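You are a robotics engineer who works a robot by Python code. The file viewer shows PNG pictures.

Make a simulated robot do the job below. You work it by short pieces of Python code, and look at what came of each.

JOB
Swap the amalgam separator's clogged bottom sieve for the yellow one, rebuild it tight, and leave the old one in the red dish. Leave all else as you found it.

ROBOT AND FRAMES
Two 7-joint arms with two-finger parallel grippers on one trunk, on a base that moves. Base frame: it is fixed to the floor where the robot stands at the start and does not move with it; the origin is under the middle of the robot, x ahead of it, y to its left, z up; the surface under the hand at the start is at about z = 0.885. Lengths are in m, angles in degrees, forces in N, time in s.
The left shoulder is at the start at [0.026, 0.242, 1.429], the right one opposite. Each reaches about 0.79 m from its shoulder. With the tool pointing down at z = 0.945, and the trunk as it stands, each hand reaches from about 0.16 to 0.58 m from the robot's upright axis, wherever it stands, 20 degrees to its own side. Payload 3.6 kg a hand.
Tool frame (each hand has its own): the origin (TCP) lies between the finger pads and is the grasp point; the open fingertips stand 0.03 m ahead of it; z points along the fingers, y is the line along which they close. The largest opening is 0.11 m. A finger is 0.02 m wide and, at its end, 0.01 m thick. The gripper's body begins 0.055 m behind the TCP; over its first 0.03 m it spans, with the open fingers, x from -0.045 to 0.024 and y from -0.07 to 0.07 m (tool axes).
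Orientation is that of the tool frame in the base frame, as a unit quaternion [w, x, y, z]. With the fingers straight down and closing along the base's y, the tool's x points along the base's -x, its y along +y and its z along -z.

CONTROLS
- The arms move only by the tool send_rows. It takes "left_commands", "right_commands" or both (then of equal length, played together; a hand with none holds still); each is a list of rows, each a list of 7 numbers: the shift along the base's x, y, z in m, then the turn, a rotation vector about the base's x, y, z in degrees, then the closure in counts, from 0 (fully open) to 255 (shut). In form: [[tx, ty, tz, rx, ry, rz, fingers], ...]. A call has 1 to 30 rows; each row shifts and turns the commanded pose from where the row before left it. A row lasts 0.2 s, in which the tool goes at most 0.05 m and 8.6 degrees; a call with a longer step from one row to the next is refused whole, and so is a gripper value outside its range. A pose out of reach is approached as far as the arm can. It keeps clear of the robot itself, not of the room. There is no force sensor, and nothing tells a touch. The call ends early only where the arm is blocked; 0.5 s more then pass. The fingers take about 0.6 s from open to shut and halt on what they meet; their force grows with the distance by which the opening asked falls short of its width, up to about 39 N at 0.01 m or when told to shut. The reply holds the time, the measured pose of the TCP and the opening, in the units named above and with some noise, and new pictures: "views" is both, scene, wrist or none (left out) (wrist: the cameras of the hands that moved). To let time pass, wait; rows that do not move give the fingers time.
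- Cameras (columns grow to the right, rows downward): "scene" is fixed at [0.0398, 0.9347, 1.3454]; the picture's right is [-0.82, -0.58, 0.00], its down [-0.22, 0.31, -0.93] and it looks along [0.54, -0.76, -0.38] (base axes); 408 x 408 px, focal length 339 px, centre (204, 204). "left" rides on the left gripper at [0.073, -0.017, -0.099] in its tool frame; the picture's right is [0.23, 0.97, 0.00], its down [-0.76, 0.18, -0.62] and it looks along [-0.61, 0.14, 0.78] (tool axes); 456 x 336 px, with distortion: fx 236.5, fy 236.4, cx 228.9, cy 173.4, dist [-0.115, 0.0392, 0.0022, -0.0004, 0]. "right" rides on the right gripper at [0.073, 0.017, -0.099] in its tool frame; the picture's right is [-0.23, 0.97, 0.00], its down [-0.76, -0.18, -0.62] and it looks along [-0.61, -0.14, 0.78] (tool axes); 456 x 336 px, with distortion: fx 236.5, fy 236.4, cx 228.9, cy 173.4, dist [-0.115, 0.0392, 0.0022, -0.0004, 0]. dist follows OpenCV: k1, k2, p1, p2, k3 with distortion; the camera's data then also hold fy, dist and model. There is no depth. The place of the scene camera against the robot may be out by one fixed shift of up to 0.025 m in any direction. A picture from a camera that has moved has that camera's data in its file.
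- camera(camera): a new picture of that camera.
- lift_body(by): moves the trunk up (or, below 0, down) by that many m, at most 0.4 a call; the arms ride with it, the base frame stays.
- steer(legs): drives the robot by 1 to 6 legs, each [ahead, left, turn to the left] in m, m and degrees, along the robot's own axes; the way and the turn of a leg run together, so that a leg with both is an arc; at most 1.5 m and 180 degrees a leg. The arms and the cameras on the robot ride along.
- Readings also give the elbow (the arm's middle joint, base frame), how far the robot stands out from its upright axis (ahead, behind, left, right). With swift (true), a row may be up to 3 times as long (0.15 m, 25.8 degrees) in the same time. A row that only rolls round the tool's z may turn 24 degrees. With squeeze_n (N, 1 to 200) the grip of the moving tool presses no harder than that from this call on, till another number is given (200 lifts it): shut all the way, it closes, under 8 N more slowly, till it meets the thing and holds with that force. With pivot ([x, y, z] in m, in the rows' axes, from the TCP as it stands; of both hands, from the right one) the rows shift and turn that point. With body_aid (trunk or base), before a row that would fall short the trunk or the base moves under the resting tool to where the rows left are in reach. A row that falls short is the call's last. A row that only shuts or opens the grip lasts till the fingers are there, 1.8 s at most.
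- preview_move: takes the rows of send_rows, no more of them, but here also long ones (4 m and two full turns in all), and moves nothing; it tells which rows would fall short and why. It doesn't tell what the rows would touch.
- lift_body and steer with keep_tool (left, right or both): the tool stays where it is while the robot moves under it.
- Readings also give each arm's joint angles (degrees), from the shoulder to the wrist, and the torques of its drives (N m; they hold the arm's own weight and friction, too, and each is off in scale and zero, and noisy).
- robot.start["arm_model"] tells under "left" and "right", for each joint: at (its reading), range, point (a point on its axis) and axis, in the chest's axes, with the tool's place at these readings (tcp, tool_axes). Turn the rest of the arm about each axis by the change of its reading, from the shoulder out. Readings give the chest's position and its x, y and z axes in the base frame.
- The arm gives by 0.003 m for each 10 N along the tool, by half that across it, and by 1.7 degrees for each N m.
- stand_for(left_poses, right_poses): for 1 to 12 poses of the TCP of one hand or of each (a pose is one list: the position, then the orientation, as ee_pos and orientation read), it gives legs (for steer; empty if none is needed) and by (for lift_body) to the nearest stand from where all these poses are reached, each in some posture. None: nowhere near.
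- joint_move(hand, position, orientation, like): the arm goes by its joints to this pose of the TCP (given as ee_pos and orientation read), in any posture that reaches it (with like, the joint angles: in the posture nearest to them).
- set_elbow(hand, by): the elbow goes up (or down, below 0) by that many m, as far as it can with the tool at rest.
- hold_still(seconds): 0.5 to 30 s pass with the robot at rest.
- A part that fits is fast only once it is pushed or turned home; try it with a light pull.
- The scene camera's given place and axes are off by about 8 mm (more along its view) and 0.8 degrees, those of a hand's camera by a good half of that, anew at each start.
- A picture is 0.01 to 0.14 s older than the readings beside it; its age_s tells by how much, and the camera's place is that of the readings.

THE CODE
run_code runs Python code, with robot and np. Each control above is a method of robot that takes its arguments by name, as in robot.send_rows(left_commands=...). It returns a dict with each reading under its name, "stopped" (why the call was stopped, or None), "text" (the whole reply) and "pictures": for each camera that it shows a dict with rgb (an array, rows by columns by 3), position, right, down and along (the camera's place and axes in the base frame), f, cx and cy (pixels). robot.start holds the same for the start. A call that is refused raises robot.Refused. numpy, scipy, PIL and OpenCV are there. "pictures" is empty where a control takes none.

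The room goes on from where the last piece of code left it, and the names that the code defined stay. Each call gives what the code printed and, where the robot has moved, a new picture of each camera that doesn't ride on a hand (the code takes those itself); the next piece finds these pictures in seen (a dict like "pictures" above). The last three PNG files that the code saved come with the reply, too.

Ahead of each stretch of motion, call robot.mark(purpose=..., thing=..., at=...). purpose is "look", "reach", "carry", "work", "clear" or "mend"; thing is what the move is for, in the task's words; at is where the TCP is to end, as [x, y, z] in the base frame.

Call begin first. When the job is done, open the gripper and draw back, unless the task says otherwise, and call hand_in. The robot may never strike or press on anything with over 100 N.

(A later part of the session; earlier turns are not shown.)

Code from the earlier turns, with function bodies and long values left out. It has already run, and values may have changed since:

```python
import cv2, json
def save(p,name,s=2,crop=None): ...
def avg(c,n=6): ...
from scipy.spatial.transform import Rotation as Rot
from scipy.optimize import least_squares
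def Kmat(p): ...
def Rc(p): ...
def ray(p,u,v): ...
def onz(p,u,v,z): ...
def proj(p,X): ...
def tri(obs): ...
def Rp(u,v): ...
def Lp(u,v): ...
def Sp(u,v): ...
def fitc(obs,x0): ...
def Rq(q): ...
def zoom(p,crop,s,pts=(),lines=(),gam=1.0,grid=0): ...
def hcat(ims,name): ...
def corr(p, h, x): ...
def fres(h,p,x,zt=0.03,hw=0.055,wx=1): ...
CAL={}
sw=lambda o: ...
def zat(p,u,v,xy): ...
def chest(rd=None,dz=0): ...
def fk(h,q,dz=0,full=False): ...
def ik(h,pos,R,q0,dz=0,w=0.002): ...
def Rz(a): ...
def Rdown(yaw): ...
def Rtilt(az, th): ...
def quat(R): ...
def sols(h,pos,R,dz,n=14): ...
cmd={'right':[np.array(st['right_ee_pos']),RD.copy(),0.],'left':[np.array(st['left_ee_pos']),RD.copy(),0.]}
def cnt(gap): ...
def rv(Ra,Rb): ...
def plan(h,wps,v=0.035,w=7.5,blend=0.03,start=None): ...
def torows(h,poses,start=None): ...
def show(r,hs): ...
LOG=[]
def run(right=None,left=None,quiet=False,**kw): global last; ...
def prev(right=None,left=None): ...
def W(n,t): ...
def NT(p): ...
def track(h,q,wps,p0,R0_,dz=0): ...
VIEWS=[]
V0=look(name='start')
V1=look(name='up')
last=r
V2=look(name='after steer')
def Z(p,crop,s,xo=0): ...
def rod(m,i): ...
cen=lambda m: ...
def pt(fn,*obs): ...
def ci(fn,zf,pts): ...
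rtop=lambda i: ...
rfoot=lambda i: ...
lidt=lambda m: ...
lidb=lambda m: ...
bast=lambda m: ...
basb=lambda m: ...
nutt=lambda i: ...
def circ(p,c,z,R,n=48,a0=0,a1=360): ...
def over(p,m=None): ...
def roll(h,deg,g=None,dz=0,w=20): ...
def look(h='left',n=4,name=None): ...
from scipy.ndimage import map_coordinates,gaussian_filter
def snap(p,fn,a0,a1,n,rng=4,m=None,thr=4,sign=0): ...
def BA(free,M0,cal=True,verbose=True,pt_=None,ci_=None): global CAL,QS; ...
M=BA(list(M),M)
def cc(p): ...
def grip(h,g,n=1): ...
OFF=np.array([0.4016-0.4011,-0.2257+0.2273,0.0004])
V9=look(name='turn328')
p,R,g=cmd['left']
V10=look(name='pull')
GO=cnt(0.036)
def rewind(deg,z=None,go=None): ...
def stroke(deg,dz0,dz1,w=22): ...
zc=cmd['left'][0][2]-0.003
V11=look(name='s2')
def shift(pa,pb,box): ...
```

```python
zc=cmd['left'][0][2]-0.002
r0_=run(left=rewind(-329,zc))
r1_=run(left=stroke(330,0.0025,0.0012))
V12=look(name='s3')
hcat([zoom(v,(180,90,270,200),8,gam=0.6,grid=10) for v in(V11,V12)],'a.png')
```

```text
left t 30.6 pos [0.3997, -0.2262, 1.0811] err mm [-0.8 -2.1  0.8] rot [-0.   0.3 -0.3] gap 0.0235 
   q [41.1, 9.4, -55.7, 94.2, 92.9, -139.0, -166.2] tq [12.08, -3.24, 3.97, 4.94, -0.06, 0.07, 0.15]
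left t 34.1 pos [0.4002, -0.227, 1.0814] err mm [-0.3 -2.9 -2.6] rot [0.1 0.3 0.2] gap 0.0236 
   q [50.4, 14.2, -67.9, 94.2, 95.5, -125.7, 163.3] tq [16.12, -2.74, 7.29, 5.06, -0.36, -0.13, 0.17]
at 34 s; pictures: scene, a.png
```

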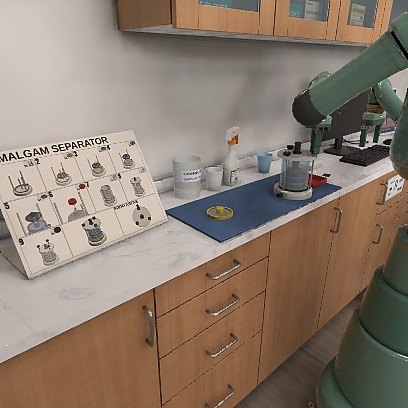

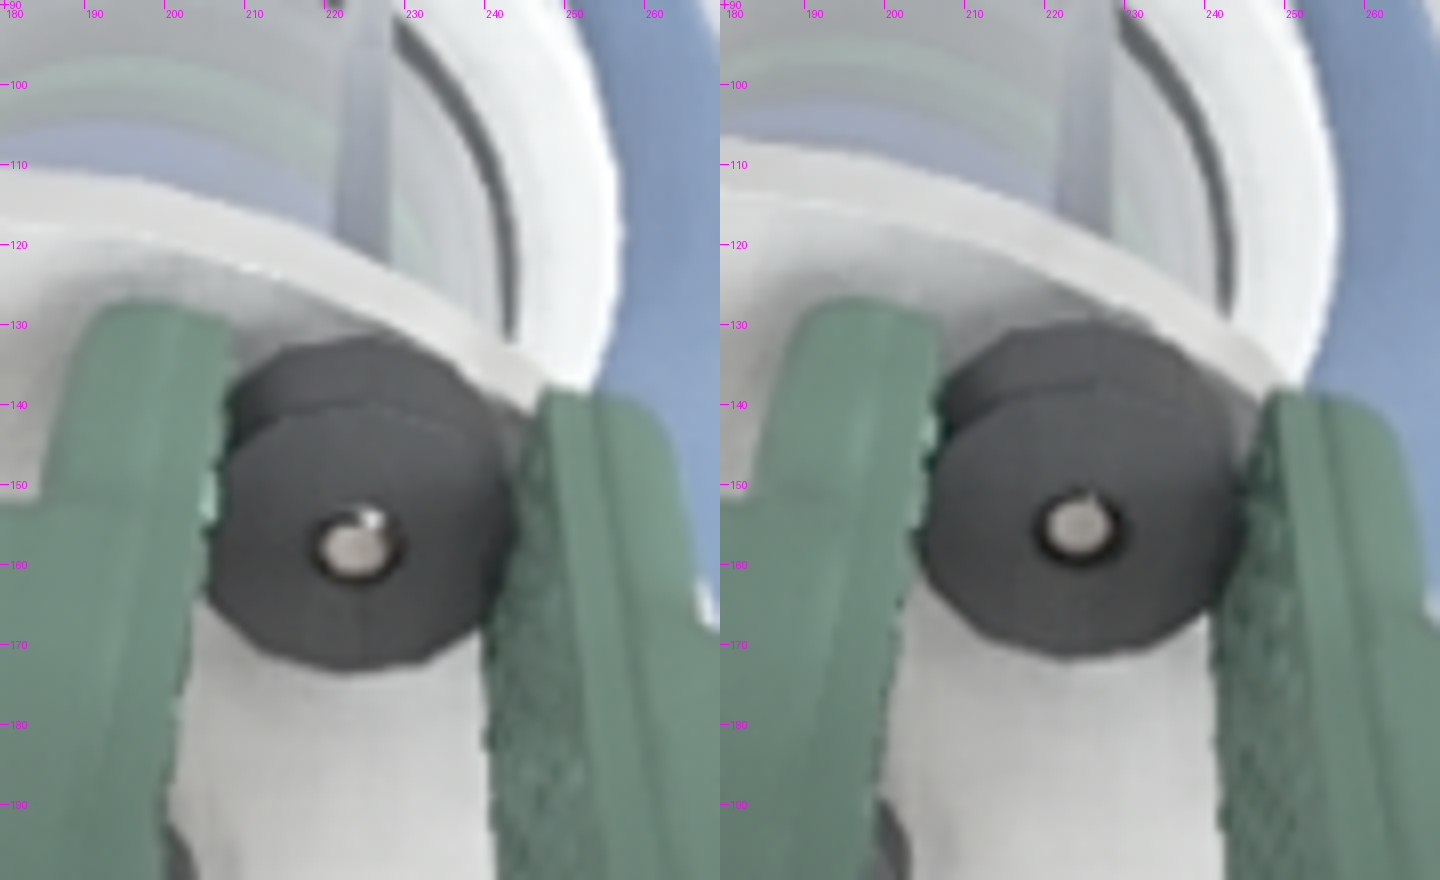

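```python
def ez(r): return (r['left_ee_pos'][2]-cmd['left'][0][2])*1000
def brief(r,tag=''): print(tag,'t',r['t'],'pos',r['left_ee_pos'],'err',((np.array(r['left_ee_pos'])-cmd['left'][0])*1000).round(1),'gap',r['left_finger_gap'],'q7',r['left_joint angles'][6],'tq',r['left_joint torques'])
ims=[]
for k in range(3):
    zc=cmd['left'][0][2]-0.0028
    ra=run(left=rewind(-330,zc),quiet=True);e0=ez(ra);brief(ra,'grip')
    rb=run(left=stroke(330,0.0028,0.0009),quiet=True);brief(rb,'end ')
    v=look();ims.append(zoom(v,(190,100,260,190),7,gam=0.6,grid=10))
    if rb['left_ee_pos'][2]-ra['left_ee_pos'][2]>0.0022: print('free?');break
hcat(ims,'a.png')
```

```text
grip t 38.4 pos [0.3993, -0.2254, 1.0813] err [-1.2 -1.3  0.1] gap 0.0236 q7 -165.7 tq [10.71, -2.29, 3.68, 5.06, 0.05, 0.18, 0.14]
end  t 41.8 pos [0.3997, -0.226, 1.0828] err [-0.8 -1.9 -2.1] gap 0.0236 q7 163.1 tq [16.49, -3.56, 8.09, 6.2, 0.15, 0.27, 0.11]
grip t 46.2 pos [0.3982, -0.2256, 1.0849] err [-2.3 -1.5  2.8] gap 0.0221 q7 -165.4 tq [11.22, -1.65, 4.18, 4.9, -0.2, -0.11, 0.11]
end  t 49.7 pos [0.4003, -0.225, 1.0874] err [-0.2 -0.9  1.6] gap 0.0221 q7 164.2 tq [12.55, -2.1, 5.08, 3.92, -0.11, 0.07, 0.08]
free?
at 50 s; pictures: scene, a.png
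```

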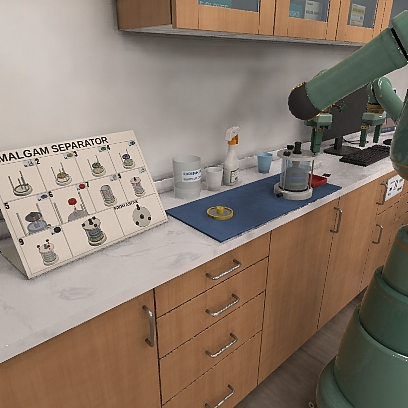

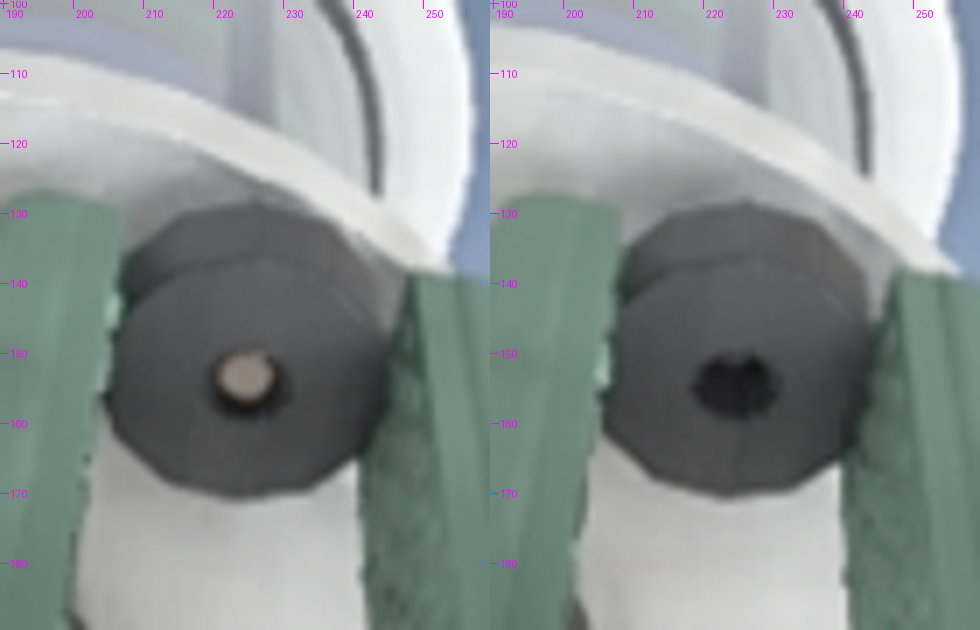

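```python
def yaw(R=None):
    R=cmd['left'][1] if R is None else R
    return np.degrees(np.arctan2(R[1,1],R[0,1]))-90
print('yaw',yaw())
NS=[W(0.437,0.175),W(0.437,0.215),W(0.437,0.255)]
ZM=0.893
p=cmd['left'][0]
robot.mark(purpose='carry',thing='near lid nut',at=[*NS[0],0.929])
ps=plan('left',[(p+[0,0,0.016],None,None,0.008),(p+[0,0.01,0.03],('yaw',-8),None,0.015),(np.r_[W(0.42,0.05),1.11]+OFF,('yaw',-70),None),(np.r_[NS[0],0.945]+OFF,('yaw',-103.3-yaw()+78),None)],v=0.03,w=8.3)
prev(left=ps)
run(left=ps)
V13=look(name='nut0 over mat');zoom(V13,(0,0,456,336),3,gam=0.8).save('a.png');print(yaw())
```

```text
yaw 36.999999999999986
20 rows: every row is in reach
left t 54.7 pos [0.4641, 0.0672, 0.947] err mm [-1.9 -4.2  1.6] rot [-0.2  0.   0.2] gap 0.0221 
   q [21.9, 44.1, -42.2, 87.3, 75.7, -93.4, -34.5] tq [9.18, 6.5, 4.61, 3.77, -0.13, -0.09, 0.16]
-103.3
at 55 s; pictures: scene, a.png
```

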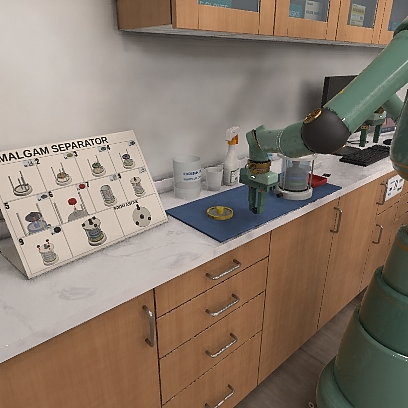

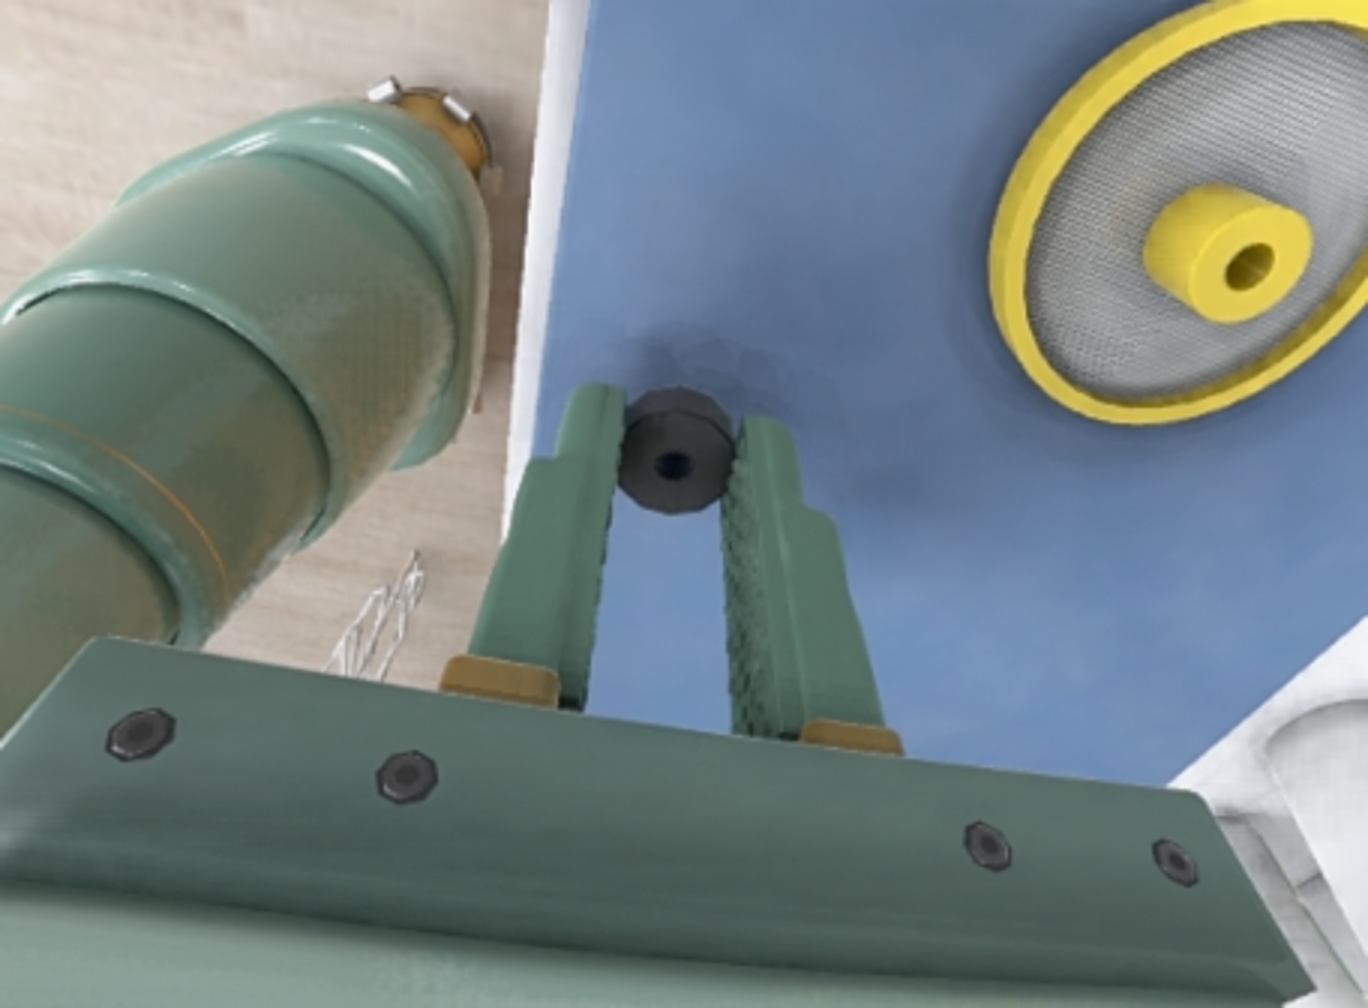

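```python
z13=Z(V13,(0,0),3)
Y,res=tri([(cc(V0),247.4,216.0),(cc(V1),244.6,187.9),(cc(V2),393.4,180.5),(cc(V13),*z13(1249,264)[1:])]);print('hub top',Y,res,NT(Y))
q=cc(V13)
def fitz(q,pts,z):
    P=np.array([onz(q,u,v,z)[:2] for _,u,v in pts]);r=least_squares(lambda x:np.linalg.norm(P-x[:2],axis=1)-x[2],[*P.mean(0),0.02]);return r.x,np.std(r.fun)
def fitaxis(q,pts,c,z0):
    def f(x): return [np.linalg.norm(onz(q,u,v,x[0])[:2]-c)-x[1] for _,u,v in pts]
    r=least_squares(f,[z0,0.03]);return r.x,np.std(r.fun)
print('hub',fitz(q,[z13(*a) for a in[(1185,275),(1230,322),(1312,245),(1270,205),(1215,225),(1280,305)]],Y[2]))
print('bore',fitz(q,[z13(*a) for a in[(1226,272),(1242,288),(1274,256),(1256,243)]],Y[2]))
print('rim top',fitaxis(q,[z13(*a) for a in[(1003,265),(1030,370),(1140,424),(1250,395),(1340,330),(1060,152),(1160,62)]],Y[:2],0.9))
print('rim bot',fitaxis(q,[z13(*a) for a in[(990,255),(1005,185),(1060,100),(1130,35),(1190,3)]],Y[:2],0.89))
def here(r=None): return np.array((r or last)['left_ee_pos'])
def err(r=None): return here(r)-cmd['left'][0]
p=cmd['left'][0];e=err()
run(left=plan('left',[(np.r_[p[:2],0.934-e[2]],None,None,0.008),(np.r_[p[:2],0.9255-e[2]],None,None,0.003)]))
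V14=look();hcat([zoom(v,(180,90,270,200),7,gam=0.6,grid=10) for v in(V13,V14)],'a.png')
```

```text
hub top [0.5694 0.1063 0.9151] [array([ 0.4, -0.1]), array([-0.4, -0.2]), array([0.1, 0.3]), array([-0.2, -0.2])] [0.5296 0.2344]
hub (array([0.5695, 0.1056, 0.0115]), np.float64(0.0005337993104239597))
bore (array([0.5699, 0.1059, 0.0043]), np.float64(2.548886930453172e-05))
rim top (array([0.9048, 0.0402]), np.float64(0.0011817810896356787))
rim bot (array([0.896 , 0.0418]), np.float64(0.0001862133037411762))
left t 56.0 pos [0.4645, 0.0693, 0.927] err mm [-1.5 -2.1  3.1] rot [-0.3 -0.1  0.2] gap 0.0221 
   q [21.8, 42.2, -42.7, 83.0, 73.2, -90.1, -37.6] tq [8.13, 6.63, 4.36, 3.44, -0.06, 0.26, 0.06]
at 56 s; pictures: scene, a.png
```

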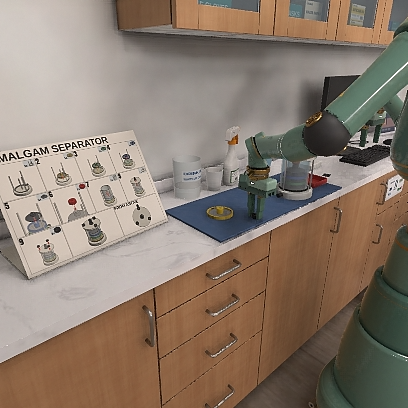

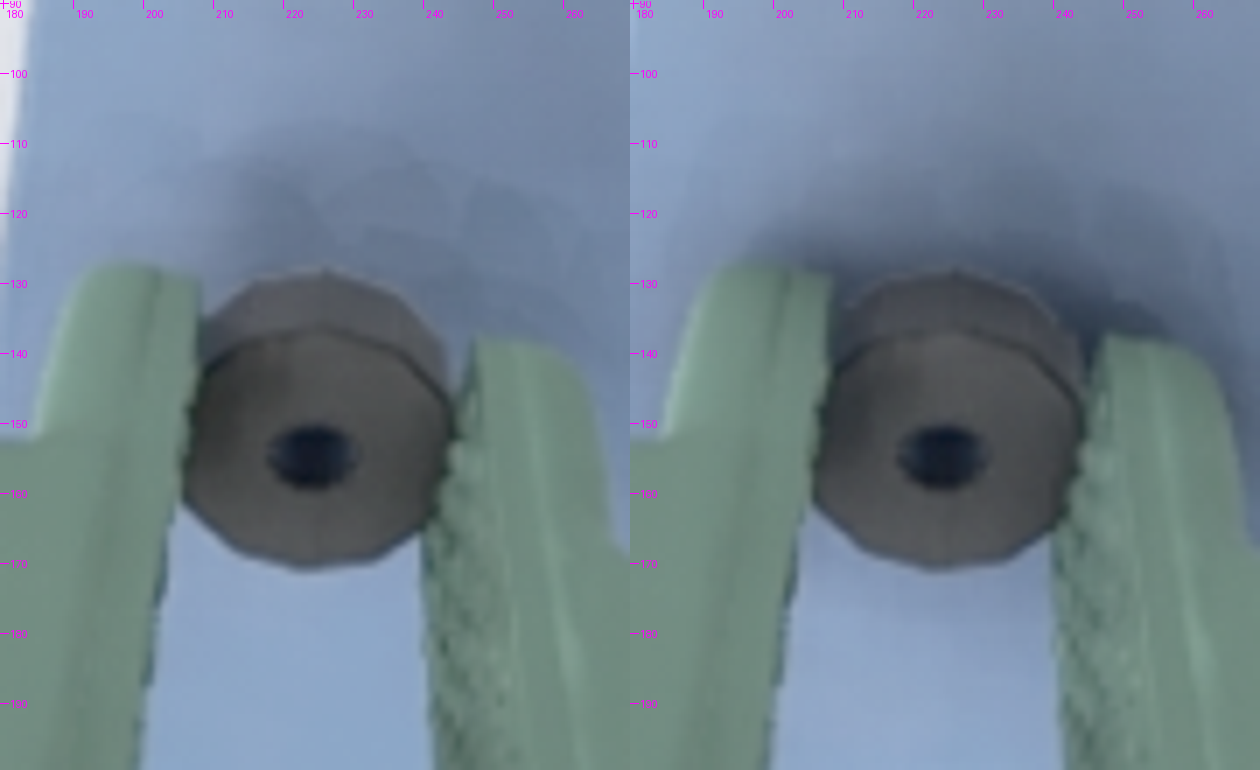

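```python
STORE={}
def remember(name): STORE[name]=dict(cmd=[np.copy(x) for x in cmd['left']],pos=here(),gap=last['left_finger_gap'],view=VIEWS[-1])
remember('nut0')
def predq(ps,q=None):
    q=np.array(q if q is not None else last['left_joint angles'])
    for p,R,g in ps[::2]+ps[-1:]: q,e=ik('left',p,R,q,w=0.02)
    return q.round(),round(e,2)
n1=rod(M,1)+[-0.0005,-0.0004]
OFF=np.array([0.0008,0.0022,-0.0005])
p,R,g=cmd['left']
robot.mark(purpose='clear',thing='near lid nut',at=list(p+[0,0,0.03]))
run(left=[(p+[0,0,0.001],R,cnt(0.036))],quiet=True)
robot.mark(purpose='reach',thing='left lid nut',at=[*n1,1.077])
ps=plan('left',[(p+[0,0,0.025],None,None,0.02),(np.r_[W(0.46,0.10),1.09],('yaw',-75),None),(np.r_[n1,1.105]+OFF,('yaw',-65),None),(np.r_[n1,1.096]+OFF,('yaw',-8),None)],v=0.03,w=8.3)
print(predq(ps));run(left=ps)
V15=look(name='pre nut1');zoom(V15,(0,0,456,336),3,lines=over(V15),gam=0.8).save('a.png')
```

```text
(array([  47.,   22.,  -54.,   92.,   97., -131., -138.]), np.float64(0.0))
left t 61.3 pos [0.4686, -0.1533, 1.0976] err mm [-1.3 -2.8  2.1] rot [-0.1  0.2 -0.1] gap 0.036 
   q [47.9, 21.4, -54.5, 91.8, 97.6, -131.0, -137.8] tq [12.75, 0.4, 4.97, 4.63, -0.09, 0.12, 0.19]
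at 61 s; pictures: scene, a.png
```

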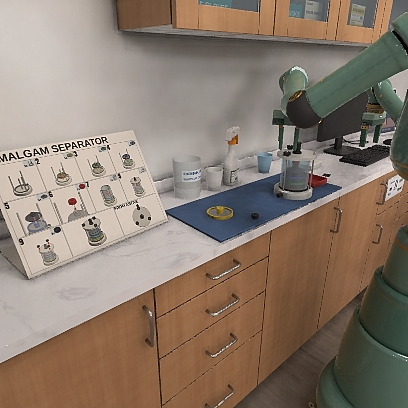

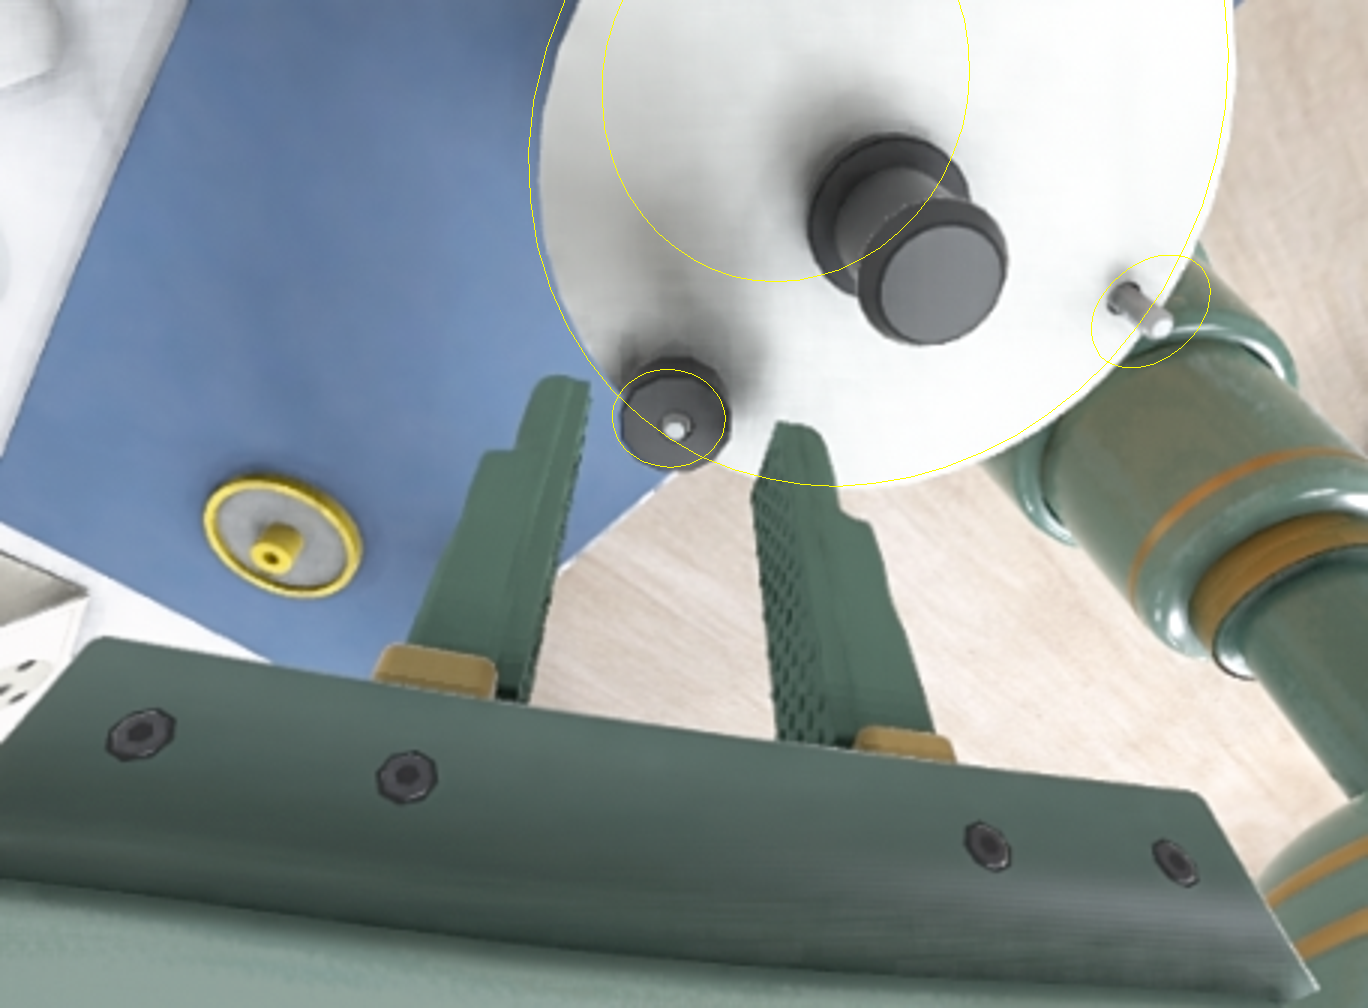

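```python
def rel(v,uv,z):
    q=cc(v);X=onz(q,*uv,z);return X,X-q['tcp']
z15=Z(V15,(0,0),3)
X,d=rel(V15,z15(675,430)[1:],M['zrod']+0.0005);print(X,d*1000, 'rod0',rel(V15,z15(1158,324)[1:],M['zrod']+0.0005)[0],'yel',rel(V15,z15(270,557)[1:],0.915)[0])
def unscrew(name,nmax=5,first=True):
    ims=[]
    for k in range(nmax):
        if k==0 and first:
            p,R,g=cmd['left'];ra=run(left=[(p,R,255)],quiet=True)
        else:
            ra=run(left=rewind(-166-last['left_joint angles'][6],cmd['left'][0][2]-BIAS[0]),quiet=True)
        brief(ra,'grip');BIAS[0]=0.0025 if k>=3 else 0.
        rb=run(left=stroke(164-ra['left_joint angles'][6],BIAS[0],0.0009),quiet=True);brief(rb,'end ')
        v=look();ims.append(zoom(v,(190,100,260,190),4,gam=0.6,grid=10))
    hcat(ims,'a.png')
BIAS=[0.]
p=cmd['left'][0];e=err()
ps=plan('left',[(np.r_[p[:2]+d[:2],1.0772-e[2]],('yaw',-24),None)],v=0.007,w=8.2)
run(left=ps)
V16=look(name='at nut1');zoom(V16,(160,90,290,200),7,gam=0.6,grid=10).save('a.png')
```

```text
[ 0.4678 -0.1518  1.0599] [ -0.8137   1.4718 -37.6976] rod0 [ 0.3986 -0.2252  1.0599] yel [0.569  0.1035 0.915 ]
left t 62.2 pos [0.4697, -0.1508, 1.0769] err mm [ 0.6 -1.8  1.8] rot [ 0.3 -0.   0. ] gap 0.036 
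   q [44.2, 20.2, -52.4, 90.5, 92.5, -129.8, -165.1] tq [12.35, 0.49, 4.15, 4.86, -0.08, -0.01, 0.12]
at 62 s; pictures: scene, a.png
```

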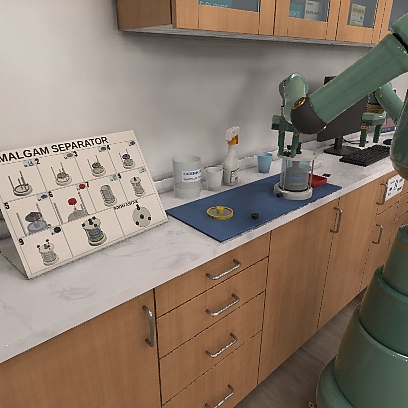

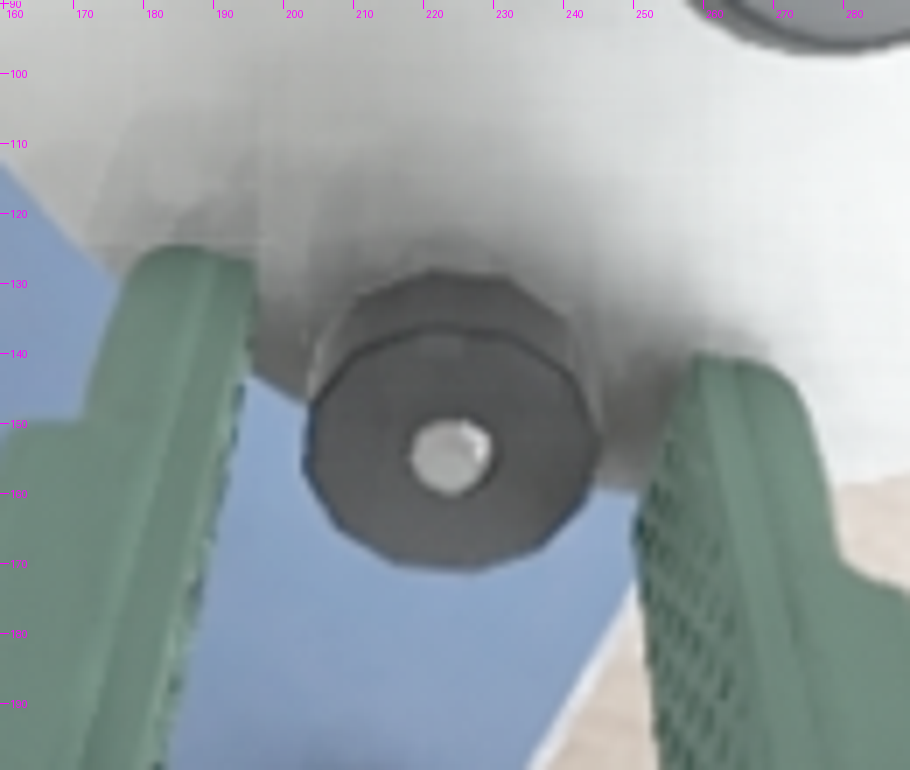

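```python
q=cc(V16)
for z in(0.016,0.019,0.022): print(z,proj(q,q['tcp']+q['Rt']@[0,0,z]))
z16=Z(V16,(160,90),7)
c,s=fitz(q,[z16(*a) for a in[(303,460),(600,445),(450,325),(450,573),(340,525),(545,548),(560,380),(350,365)]],M['znt']);d=c[:2]-q['tcp'][:2];print(c,s,d*1000)
n1=c[:2]
robot.mark(purpose='work',thing='left lid nut: unscrew',at=[*n1,1.083])
p,R,g=cmd['left']
run(left=[(p+np.r_[np.clip(d,-0.0015,0.0015)*0.7,0],R,g)],quiet=True)
unscrew('nut1',5)
```

```text
0.016 [[224.31   160.3216]]
0.019 [[224.4011 157.2871]]
0.022 [[224.4893 154.3584]]
[ 0.4701 -0.1525  0.0119] 0.0002925767989469225 [ 0.4118 -1.7078]
grip t 63.1 pos [0.4699, -0.1528, 1.0775] err [ 0.5 -2.8  2.4] gap 0.0235 q7 -165.1 tq [13.55, -0.51, 5.0, 4.89, -0.05, 0.05, 0.1]
end  t 66.6 pos [0.47, -0.1507, 1.0791] err [ 0.6 -0.7  3.1] gap 0.0235 q7 163.4 tq [13.74, 1.55, 5.14, 4.46, -0.28, -0.43, 0.19]
grip t 70.9 pos [0.4685, -0.1517, 1.0793] err [-0.9 -1.7  3.3] gap 0.0238 q7 -165.1 tq [11.13, -0.42, 3.58, 4.44, 0.23, 0.09, 0.16]
end  t 74.5 pos [0.469, -0.1512, 1.0802] err [-0.4 -1.2  3.3] gap 0.0238 q7 163.5 tq [13.3, -1.44, 4.73, 4.57, 0.44, 0.2, 0.2]
grip t 78.9 pos [0.4708, -0.152, 1.0808] err [ 1.4 -2.   3.9] gap 0.0221 q7 -165.4 tq [12.67, -0.68, 4.12, 4.55, 0.05, 0.21, 0.15]
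end  t 82.4 pos [0.4694, -0.1528, 1.0811] err [-0.  -2.8  3.3] gap 0.0221 q7 163.5 tq [12.86, 0.94, 5.33, 4.21, 0.28, -0.01, 0.08]
grip t 86.9 pos [0.4697, -0.1527, 1.082] err [ 0.3 -2.7  4.2] gap 0.0237 q7 -165.1 tq [11.24, -0.39, 3.91, 4.77, 0.44, 0.27, 0.16]
end  t 90.4 pos [0.4692, -0.1531, 1.0815] err [-0.2 -3.1  0.3] gap 0.0237 q7 163.5 tq [15.85, 0.01, 6.71, 5.46, 0.12, 0.02, 0.13]
grip t 94.7 pos [0.4692, -0.1513, 1.0838] err [-0.2 -1.3  5.1] gap 0.0239 q7 -165.3 tq [12.83, 0.25, 4.58, 4.68, 0.06, -0.01, 0.17]
end  t 98.3 pos [0.4703, -0.1509, 1.0881] err [ 0.9 -0.9  6. ] gap 0.0239 q7 163.4 tq [13.52, -0.17, 5.08, 3.59, 0.05, 0.03, 0.12]
at 98 s; pictures: scene, a.png
```

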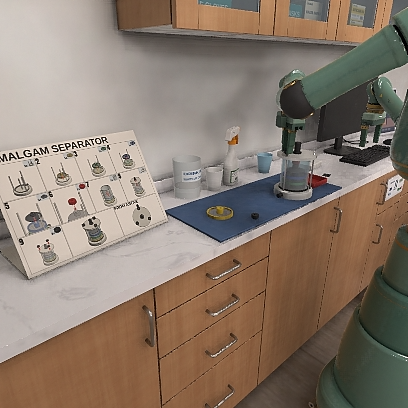

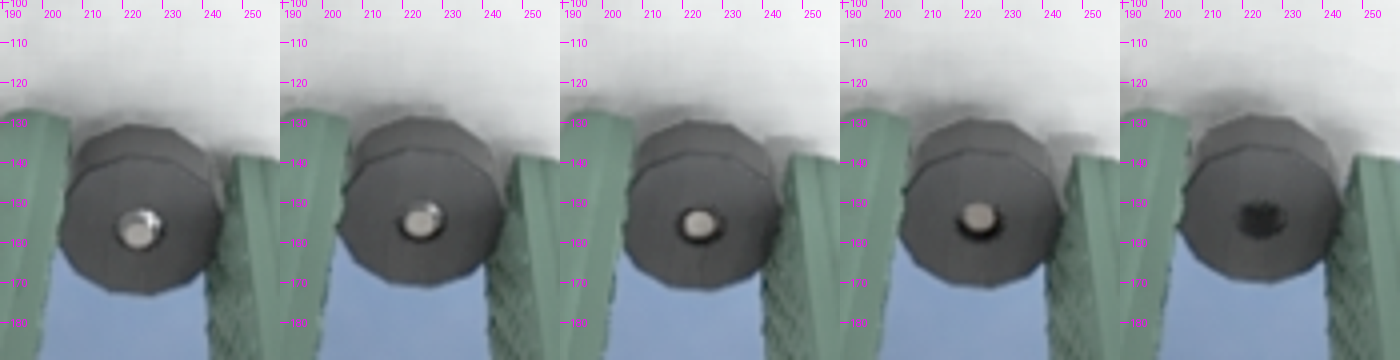

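```python
def torows(h,poses,start=None):
    p,R,g=start or cmd[h];p=np.array(p,float);rows=[]
    for p1,R1_,g1 in poses:
        d=np.round(p1-p,4);w=np.round(np.degrees(rv(R,R1_)),1)
        rows.append([float(x) for x in np.r_[d,w,round(g1)]]);p=p+d;R=Rot.from_rotvec(np.radians(w)).as_matrix()@R
    torows.end=(p,R,poses[-1][2])
    return rows
def run(right=None,left=None,quiet=False,**kw):
    global last
    ps={h:list(x) for h,x in(('right',right),('left',left)) if x}
    N=max(len(x) for x in ps.values())
    for h in ps: ps[h]+=[ps[h][-1]]*(N-len(ps[h]))
    for a in range(0,N,30):
        args={};ends={}
        for h in ps: args[h+'_commands']=torows(h,ps[h][a:a+30]);ends[h]=list(torows.end)
        r=robot.send_rows(views='none',**args,**kw); last=r; LOG.append((r,ends))
        for h in ps: cmd[h]=ends[h]
        if r['stopped']:
            print(r['text'])
            for h in ps: cmd[h][0]=np.array(r[h+'_ee_pos']);cmd[h][1]=Rq(r[h+'_orientation'])
            show(r,ps); raise RuntimeError('stopped')
    if not quiet: show(r,ps)
    return r
cmd['left'][0]=cmd['left'][0]+[-0.0003,-0.002,0.005]
print('yaw',yaw())
def store_nut(i,zc):
    p=cmd['left'][0];tot=(-103.3-yaw()+360)%360-360
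    robot.mark(purpose='carry',thing='lid nut',at=[*NS[i],zc])
    ps=plan('left',[(p+[0,0,0.016],None,None,0.008),(p+[0,0.006,0.03],('yaw',-8),None,0.015),(np.r_[W(0.45,0.07),1.11],('yaw',(tot+8)*0.45),None),(np.r_[NS[i],zc+0.016],('yaw',(tot+8)*0.55),None),(np.r_[NS[i],zc+0.006],None,None,0.008)],v=0.03,w=8.3)
    run(left=ps);v=look()
    p=cmd['left'][0];e=err()
    run(left=plan('left',[(np.r_[p[:2],zc-0.0012-e[2]],None,None,0.003)]))
    v2=look();hcat([zoom(x,(150,40,300,200),4.5,gam=0.6,grid=10) for x in(v,v2)],'a.png')
store_nut(1,0.9278)
```

```text
yaw 52.79999999999987
left t 103.2 pos [0.475, 0.109, 0.9332] err mm [ 0.4  0.3 -0.6] rot [ 0.2 -0.1 -0. ] gap 0.0239 
   q [21.8, 46.4, -41.9, 81.4, 76.0, -87.7, -43.1] tq [9.32, 8.19, 4.8, 4.16, -0.14, 0.05, 0.15]
left t 104.1 pos [0.4754, 0.1098, 0.9287] err mm [0.8 1.1 1.5] rot [ 0.2 -0.1 -0. ] gap 0.0239 
   q [21.8, 45.8, -42.1, 80.3, 75.3, -86.9, -43.7] tq [9.04, 6.94, 4.25, 3.51, -0.14, 0.03, 0.15]
at 104 s; pictures: scene, a.png
```

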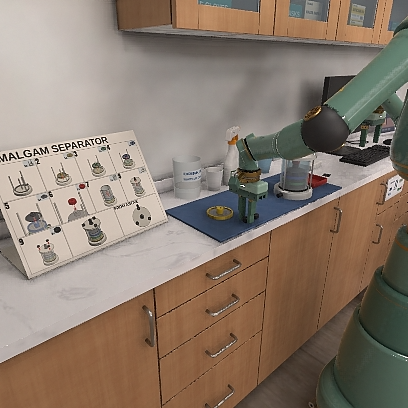

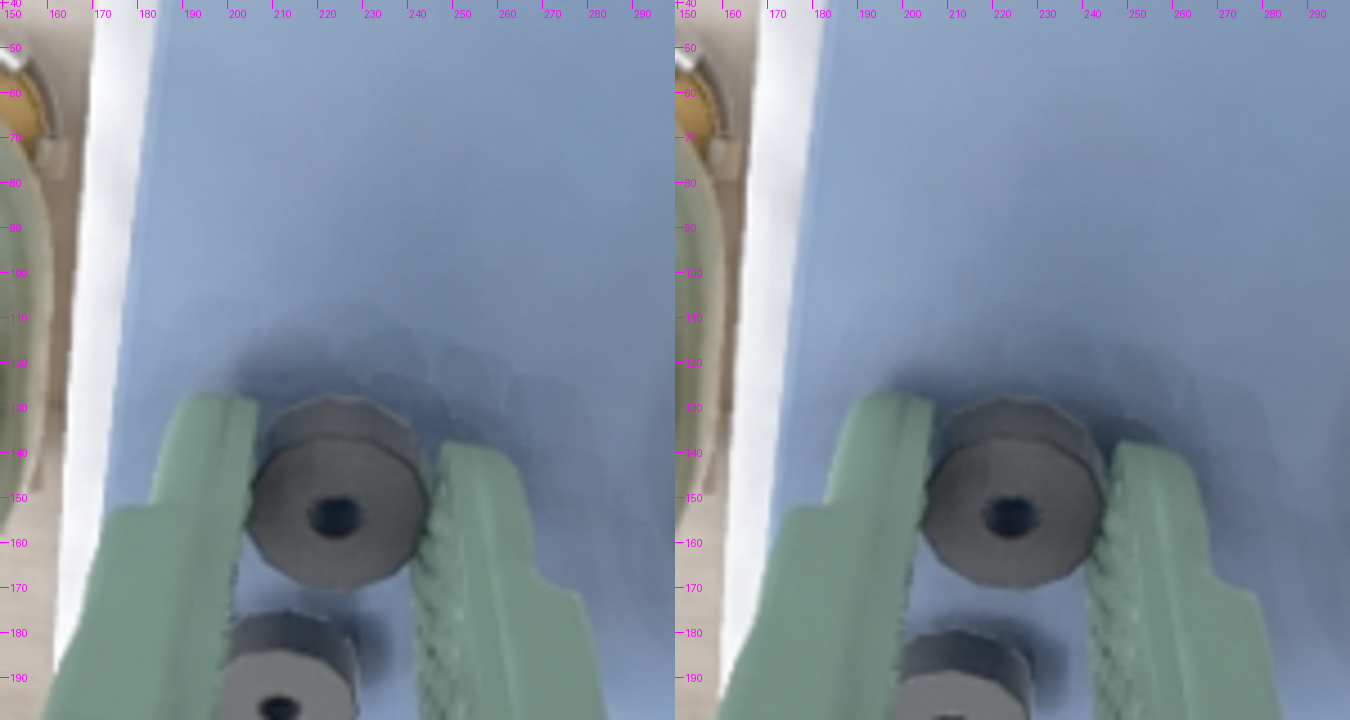

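```python
remember('nut1')
n2=rod(M,2)+[-0.0003,-0.0003]
p,R,g=cmd['left']
robot.mark(purpose='clear',thing='left lid nut',at=list(p+[0,0,0.03]))
run(left=[(p+[0,0,0.001],R,cnt(0.036))],quiet=True)
robot.mark(purpose='reach',thing='far lid nut',at=[*n2,1.077])
ps=plan('left',[(p+[0,0,0.025],None,None,0.02),(np.r_[W(0.47,0.08),1.12],('yaw',-60),None),(np.r_[W(0.51,-0.10),1.135],('yaw',-55),None),(np.r_[n2,1.125],('yaw',-16),None),(np.r_[n2,1.096],('yaw',-16),None,0.015)],v=0.03,w=8.3)
print(predq(ps));run(left=ps)
V17=look(name='pre nut2');zoom(V17,(0,0,456,336),3,lines=over(V17),gam=0.8).save('a.png');zoom(V17,(180,100,270,180),9,gam=0.6,grid=10).save('b.png')
```

```text
(array([  56.,    4.,  -57.,   67.,   88., -123., -146.]), np.float64(0.0))
left t 109.3 pos [0.4977, -0.2485, 1.0965] err mm [-0.6  0.7  0.5] rot [ 0.1  0.1 -0.1] gap 0.0356 
   q [54.4, 2.8, -54.2, 67.1, 86.9, -125.2, -145.4] tq [15.13, -3.1, 3.88, 4.61, -0.12, 0.1, 0.11]
at 109 s; pictures: scene, a.png, b.png
```

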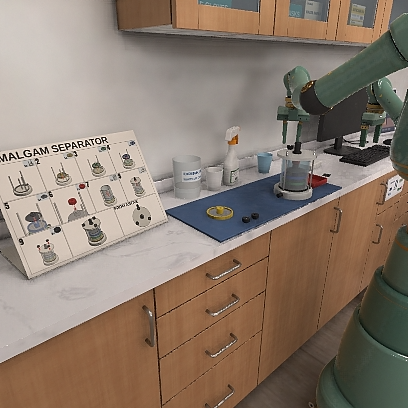

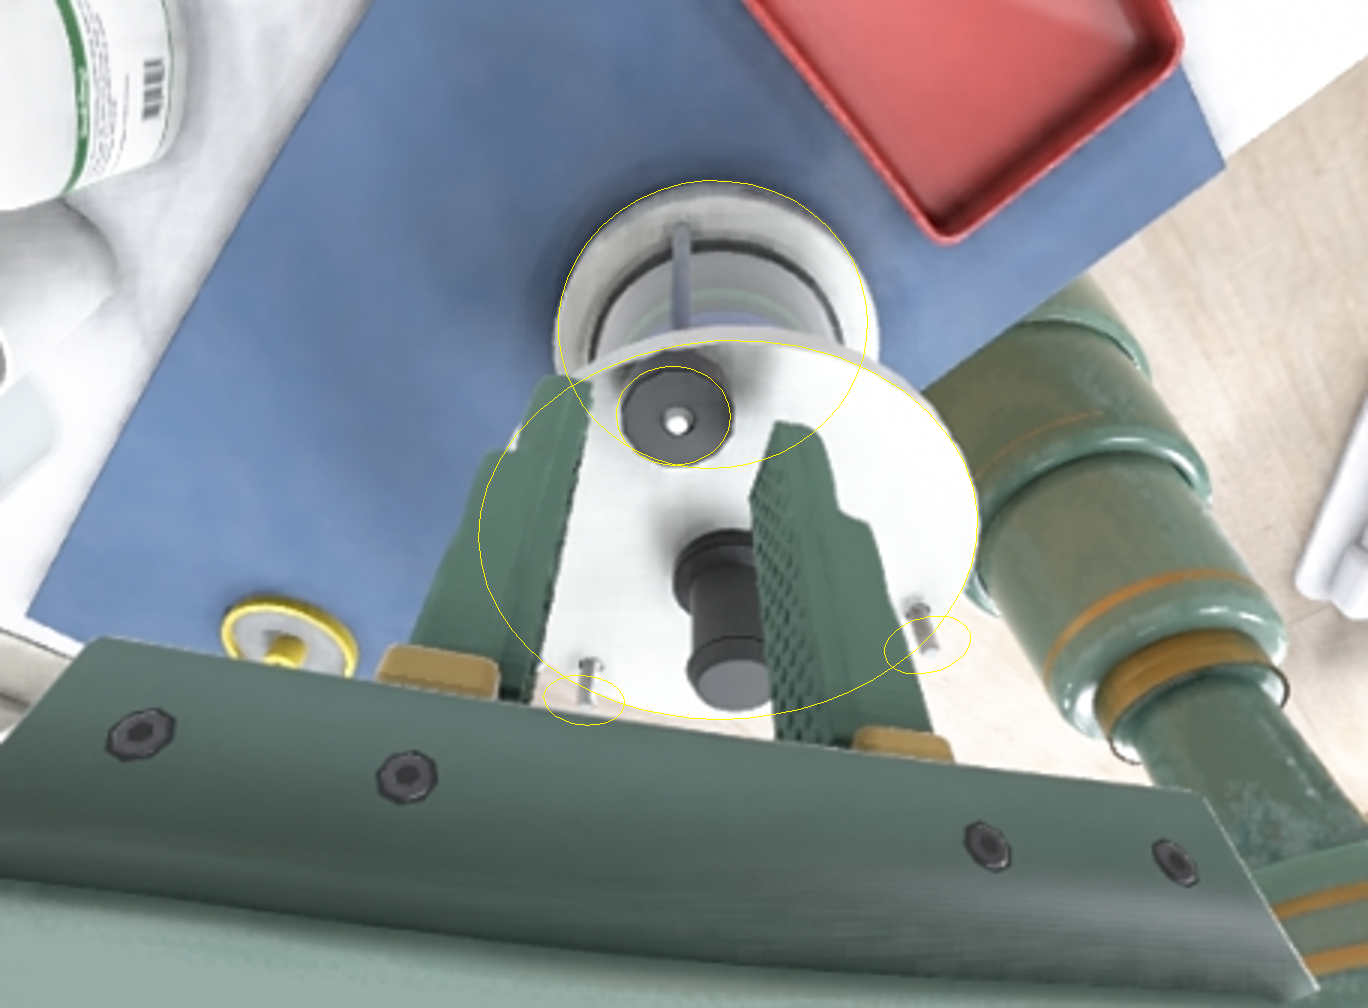

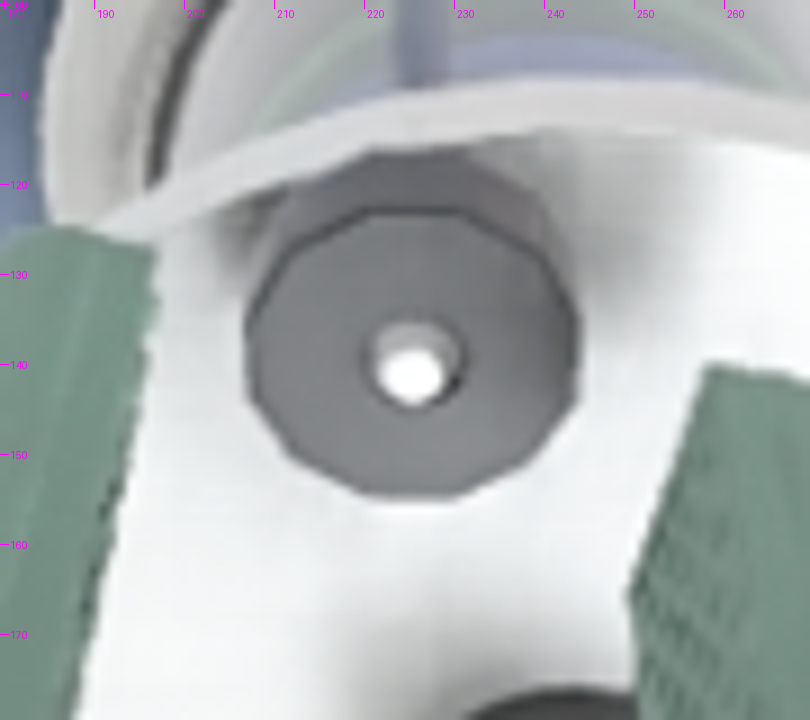

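```python
z17=Z(V17,(180,100),9);q=cc(V17)
c,s=fitz(q,[z17(*a) for a in[(245,360),(582,360),(410,209),(410,499),(290,458),(535,458),(540,258),(292,255)]],M['znt']);d=c[:2]-q['tcp'][:2];print(c,s,d*1000)
n2=c[:2];p=cmd['left'][0];e=err()
run(left=plan('left',[(np.r_[p[:2]+d*0.8,1.0772-e[2]],('yaw',-15),None)],v=0.007,w=8.2))
V18=look(name='at nut2');zoom(V18,(160,90,290,200),7,gam=0.6,grid=10,lines=over(V18)).save('b.png')
robot.mark(purpose='work',thing='far lid nut: unscrew',at=[*n2,1.083])
BIAS[0]=0
unscrew('nut2',5)
```

```text
[ 0.4975 -0.2488  0.0119] 0.00012230686353872092 [-0.2157 -0.3478]
left t 110.4 pos [0.498, -0.2503, 1.0773] err mm [-0.1 -0.8  0.6] rot [ 0.2  0.2 -0.4] gap 0.0356 
   q [53.4, 2.5, -55.3, 64.9, 83.6, -120.6, -164.0] tq [15.11, -2.88, 3.71, 4.73, 0.11, -0.05, 0.13]
grip t 111.7 pos [0.4983, -0.2503, 1.0775] err [ 0.2 -0.8  0.8] gap 0.0222 q7 -163.6 tq [13.67, -2.88, 3.31, 5.57, 0.37, 0.01, 0.05]
end  t 115.3 pos [0.4976, -0.25, 1.0774] err [-0.5 -0.5 -0.2] gap 0.0222 q7 150.4 tq [10.81, -4.63, 0.02, 5.24, -0.14, -0.78, 0.2]
grip t 119.6 pos [0.4976, -0.2495, 1.0779] err [-0.5  0.   0.3] gap 0.0222 q7 -152.6 tq [14.49, -2.8, 3.71, 5.3, -0.05, 0.2, 0.2]
end  t 123.0 pos [0.4992, -0.2493, 1.0793] err [1.1 0.2 0.8] gap 0.0225 q7 151.5 tq [12.11, -5.04, -0.65, 5.59, 0.27, 0.02, 0.17]
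grip t 127.4 pos [0.498, -0.2485, 1.0791] err [-0.1  1.   0.6] gap 0.0222 q7 -153.0 tq [15.41, -2.4, 4.3, 4.85, -0.05, 0.12, 0.08]
end  t 130.8 pos [0.4981, -0.25, 1.0799] err [-0.  -0.5  0.5] gap 0.0222 q7 152.0 tq [12.41, -4.74, -0.43, 5.86, 0.11, 0.0, 0.11]
grip t 135.3 pos [0.4974, -0.2493, 1.0808] err [-0.7  0.2  1.4] gap 0.0222 q7 -154.1 tq [14.82, -2.47, 4.06, 5.13, -0.1, -0.03, 0.15]
end  t 138.8 pos [0.4985, -0.2482, 1.0819] err [ 0.4  1.3 -0.9] gap 0.0222 q7 154.0 tq [14.76, -6.68, 0.24, 7.79, 0.19, -0.24, 0.19]
grip t 143.1 pos [0.4988, -0.2494, 1.0808] err [0.7 0.1 0.5] gap 0.0224 q7 -156.0 tq [13.82, -2.72, 3.48, 5.13, 0.27, 0.31, 0.17]
end  t 146.6 pos [0.4983, -0.2483, 1.0848] err [0.2 1.2 1.1] gap 0.0224 q7 156.3 tq [13.38, -4.68, 0.78, 6.14, -0.02, -0.02, 0.15]
at 147 s; pictures: scene, b.png, a.png
```

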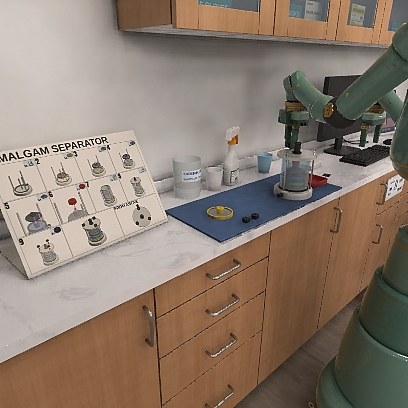

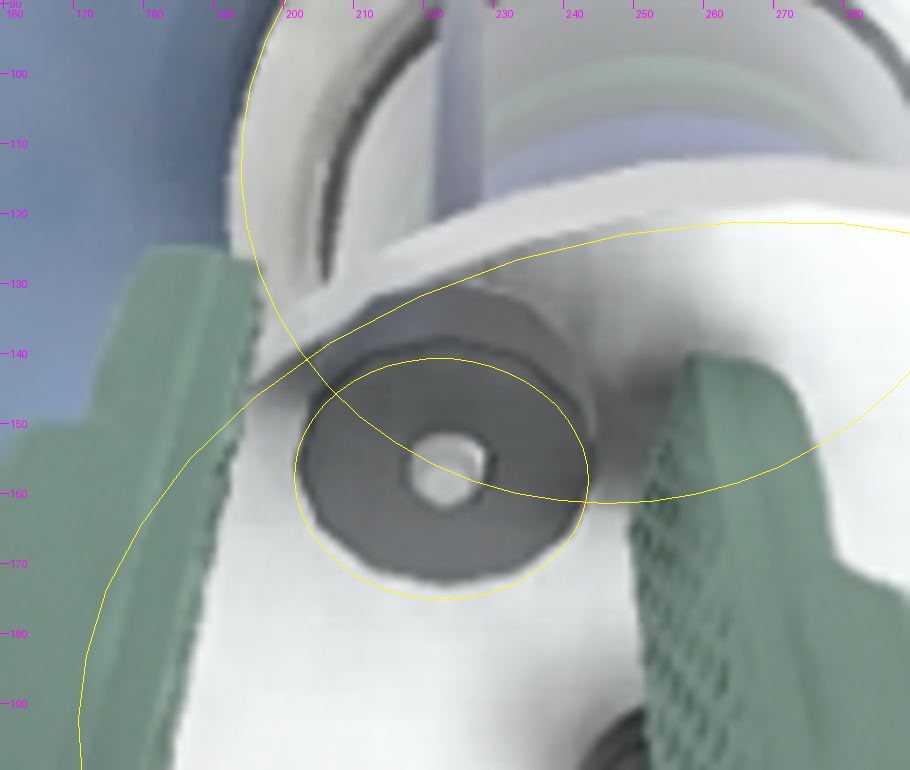

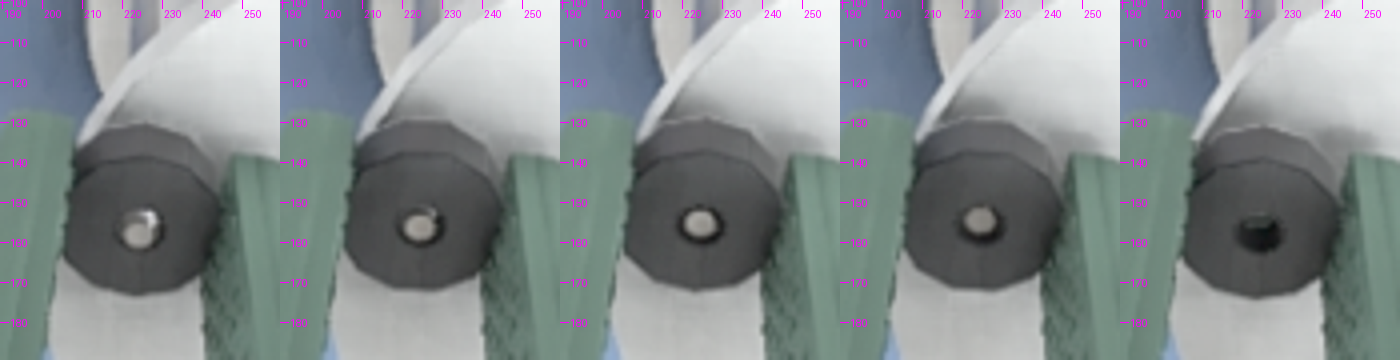

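```python
print(last['left_joint angles'],last['left_elbow'],yaw())
p=cmd['left'][0];tot=(-103.3-yaw()+360)%360-360;zc=0.9255
robot.mark(purpose='carry',thing='far lid nut',at=[*NS[2],zc])
ps=plan('left',[(p+[0,0,0.018],None,None,0.008),(p+[0,0.003,0.052],('yaw',-12),None,0.018),(np.r_[W(0.48,-0.03),1.14],('yaw',(tot+12)*0.25),None),(np.r_[W(0.45,0.12),1.09],('yaw',(tot+12)*0.3),None),(np.r_[NS[2],zc+0.02],('yaw',(tot+12)*0.45),None),(np.r_[NS[2],zc+0.006],None,None,0.008)],v=0.03,w=8.3)
r=prev(left=ps)
if 'every row is in reach' in r['text']:
    run(left=ps);v=look()
    p=cmd['left'][0];e=err()
    run(left=plan('left',[(np.r_[p[:2],zc-0.0012-e[2]],None,None,0.003)]))
    v2=look();hcat([zoom(x,(150,40,300,200),4.5,gam=0.6,grid=10) for x in(v,v2)],'a.png')
```

```text
[41.8, -10.9, -25.8, 66.1, 61.1, -136.6, 156.3] [0.2844, -0.0566, 1.2226] 62.09999999999985
25 rows: every row is in reach
left t 152.0 pos [0.4822, 0.1475, 0.93] err mm [-1.6 -0.1 -1.5] rot [ 0.   0.3 -0.1] gap 0.0224 
   q [14.3, 40.0, -21.7, 76.8, 71.5, -95.1, -53.9] tq [8.29, 9.09, 4.24, 4.85, -0.11, 0.07, 0.17]
left t 152.6 pos [0.4822, 0.1475, 0.9257] err mm [-1.6 -0.1 -0.1] rot [ 0.   0.3 -0.1] gap 0.0224 
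   q [14.6, 39.6, -21.9, 75.6, 70.9, -94.2, -54.7] tq [8.4, 8.25, 4.11, 4.62, -0.14, 0.06, 0.15]
at 153 s; pictures: scene, a.png
```

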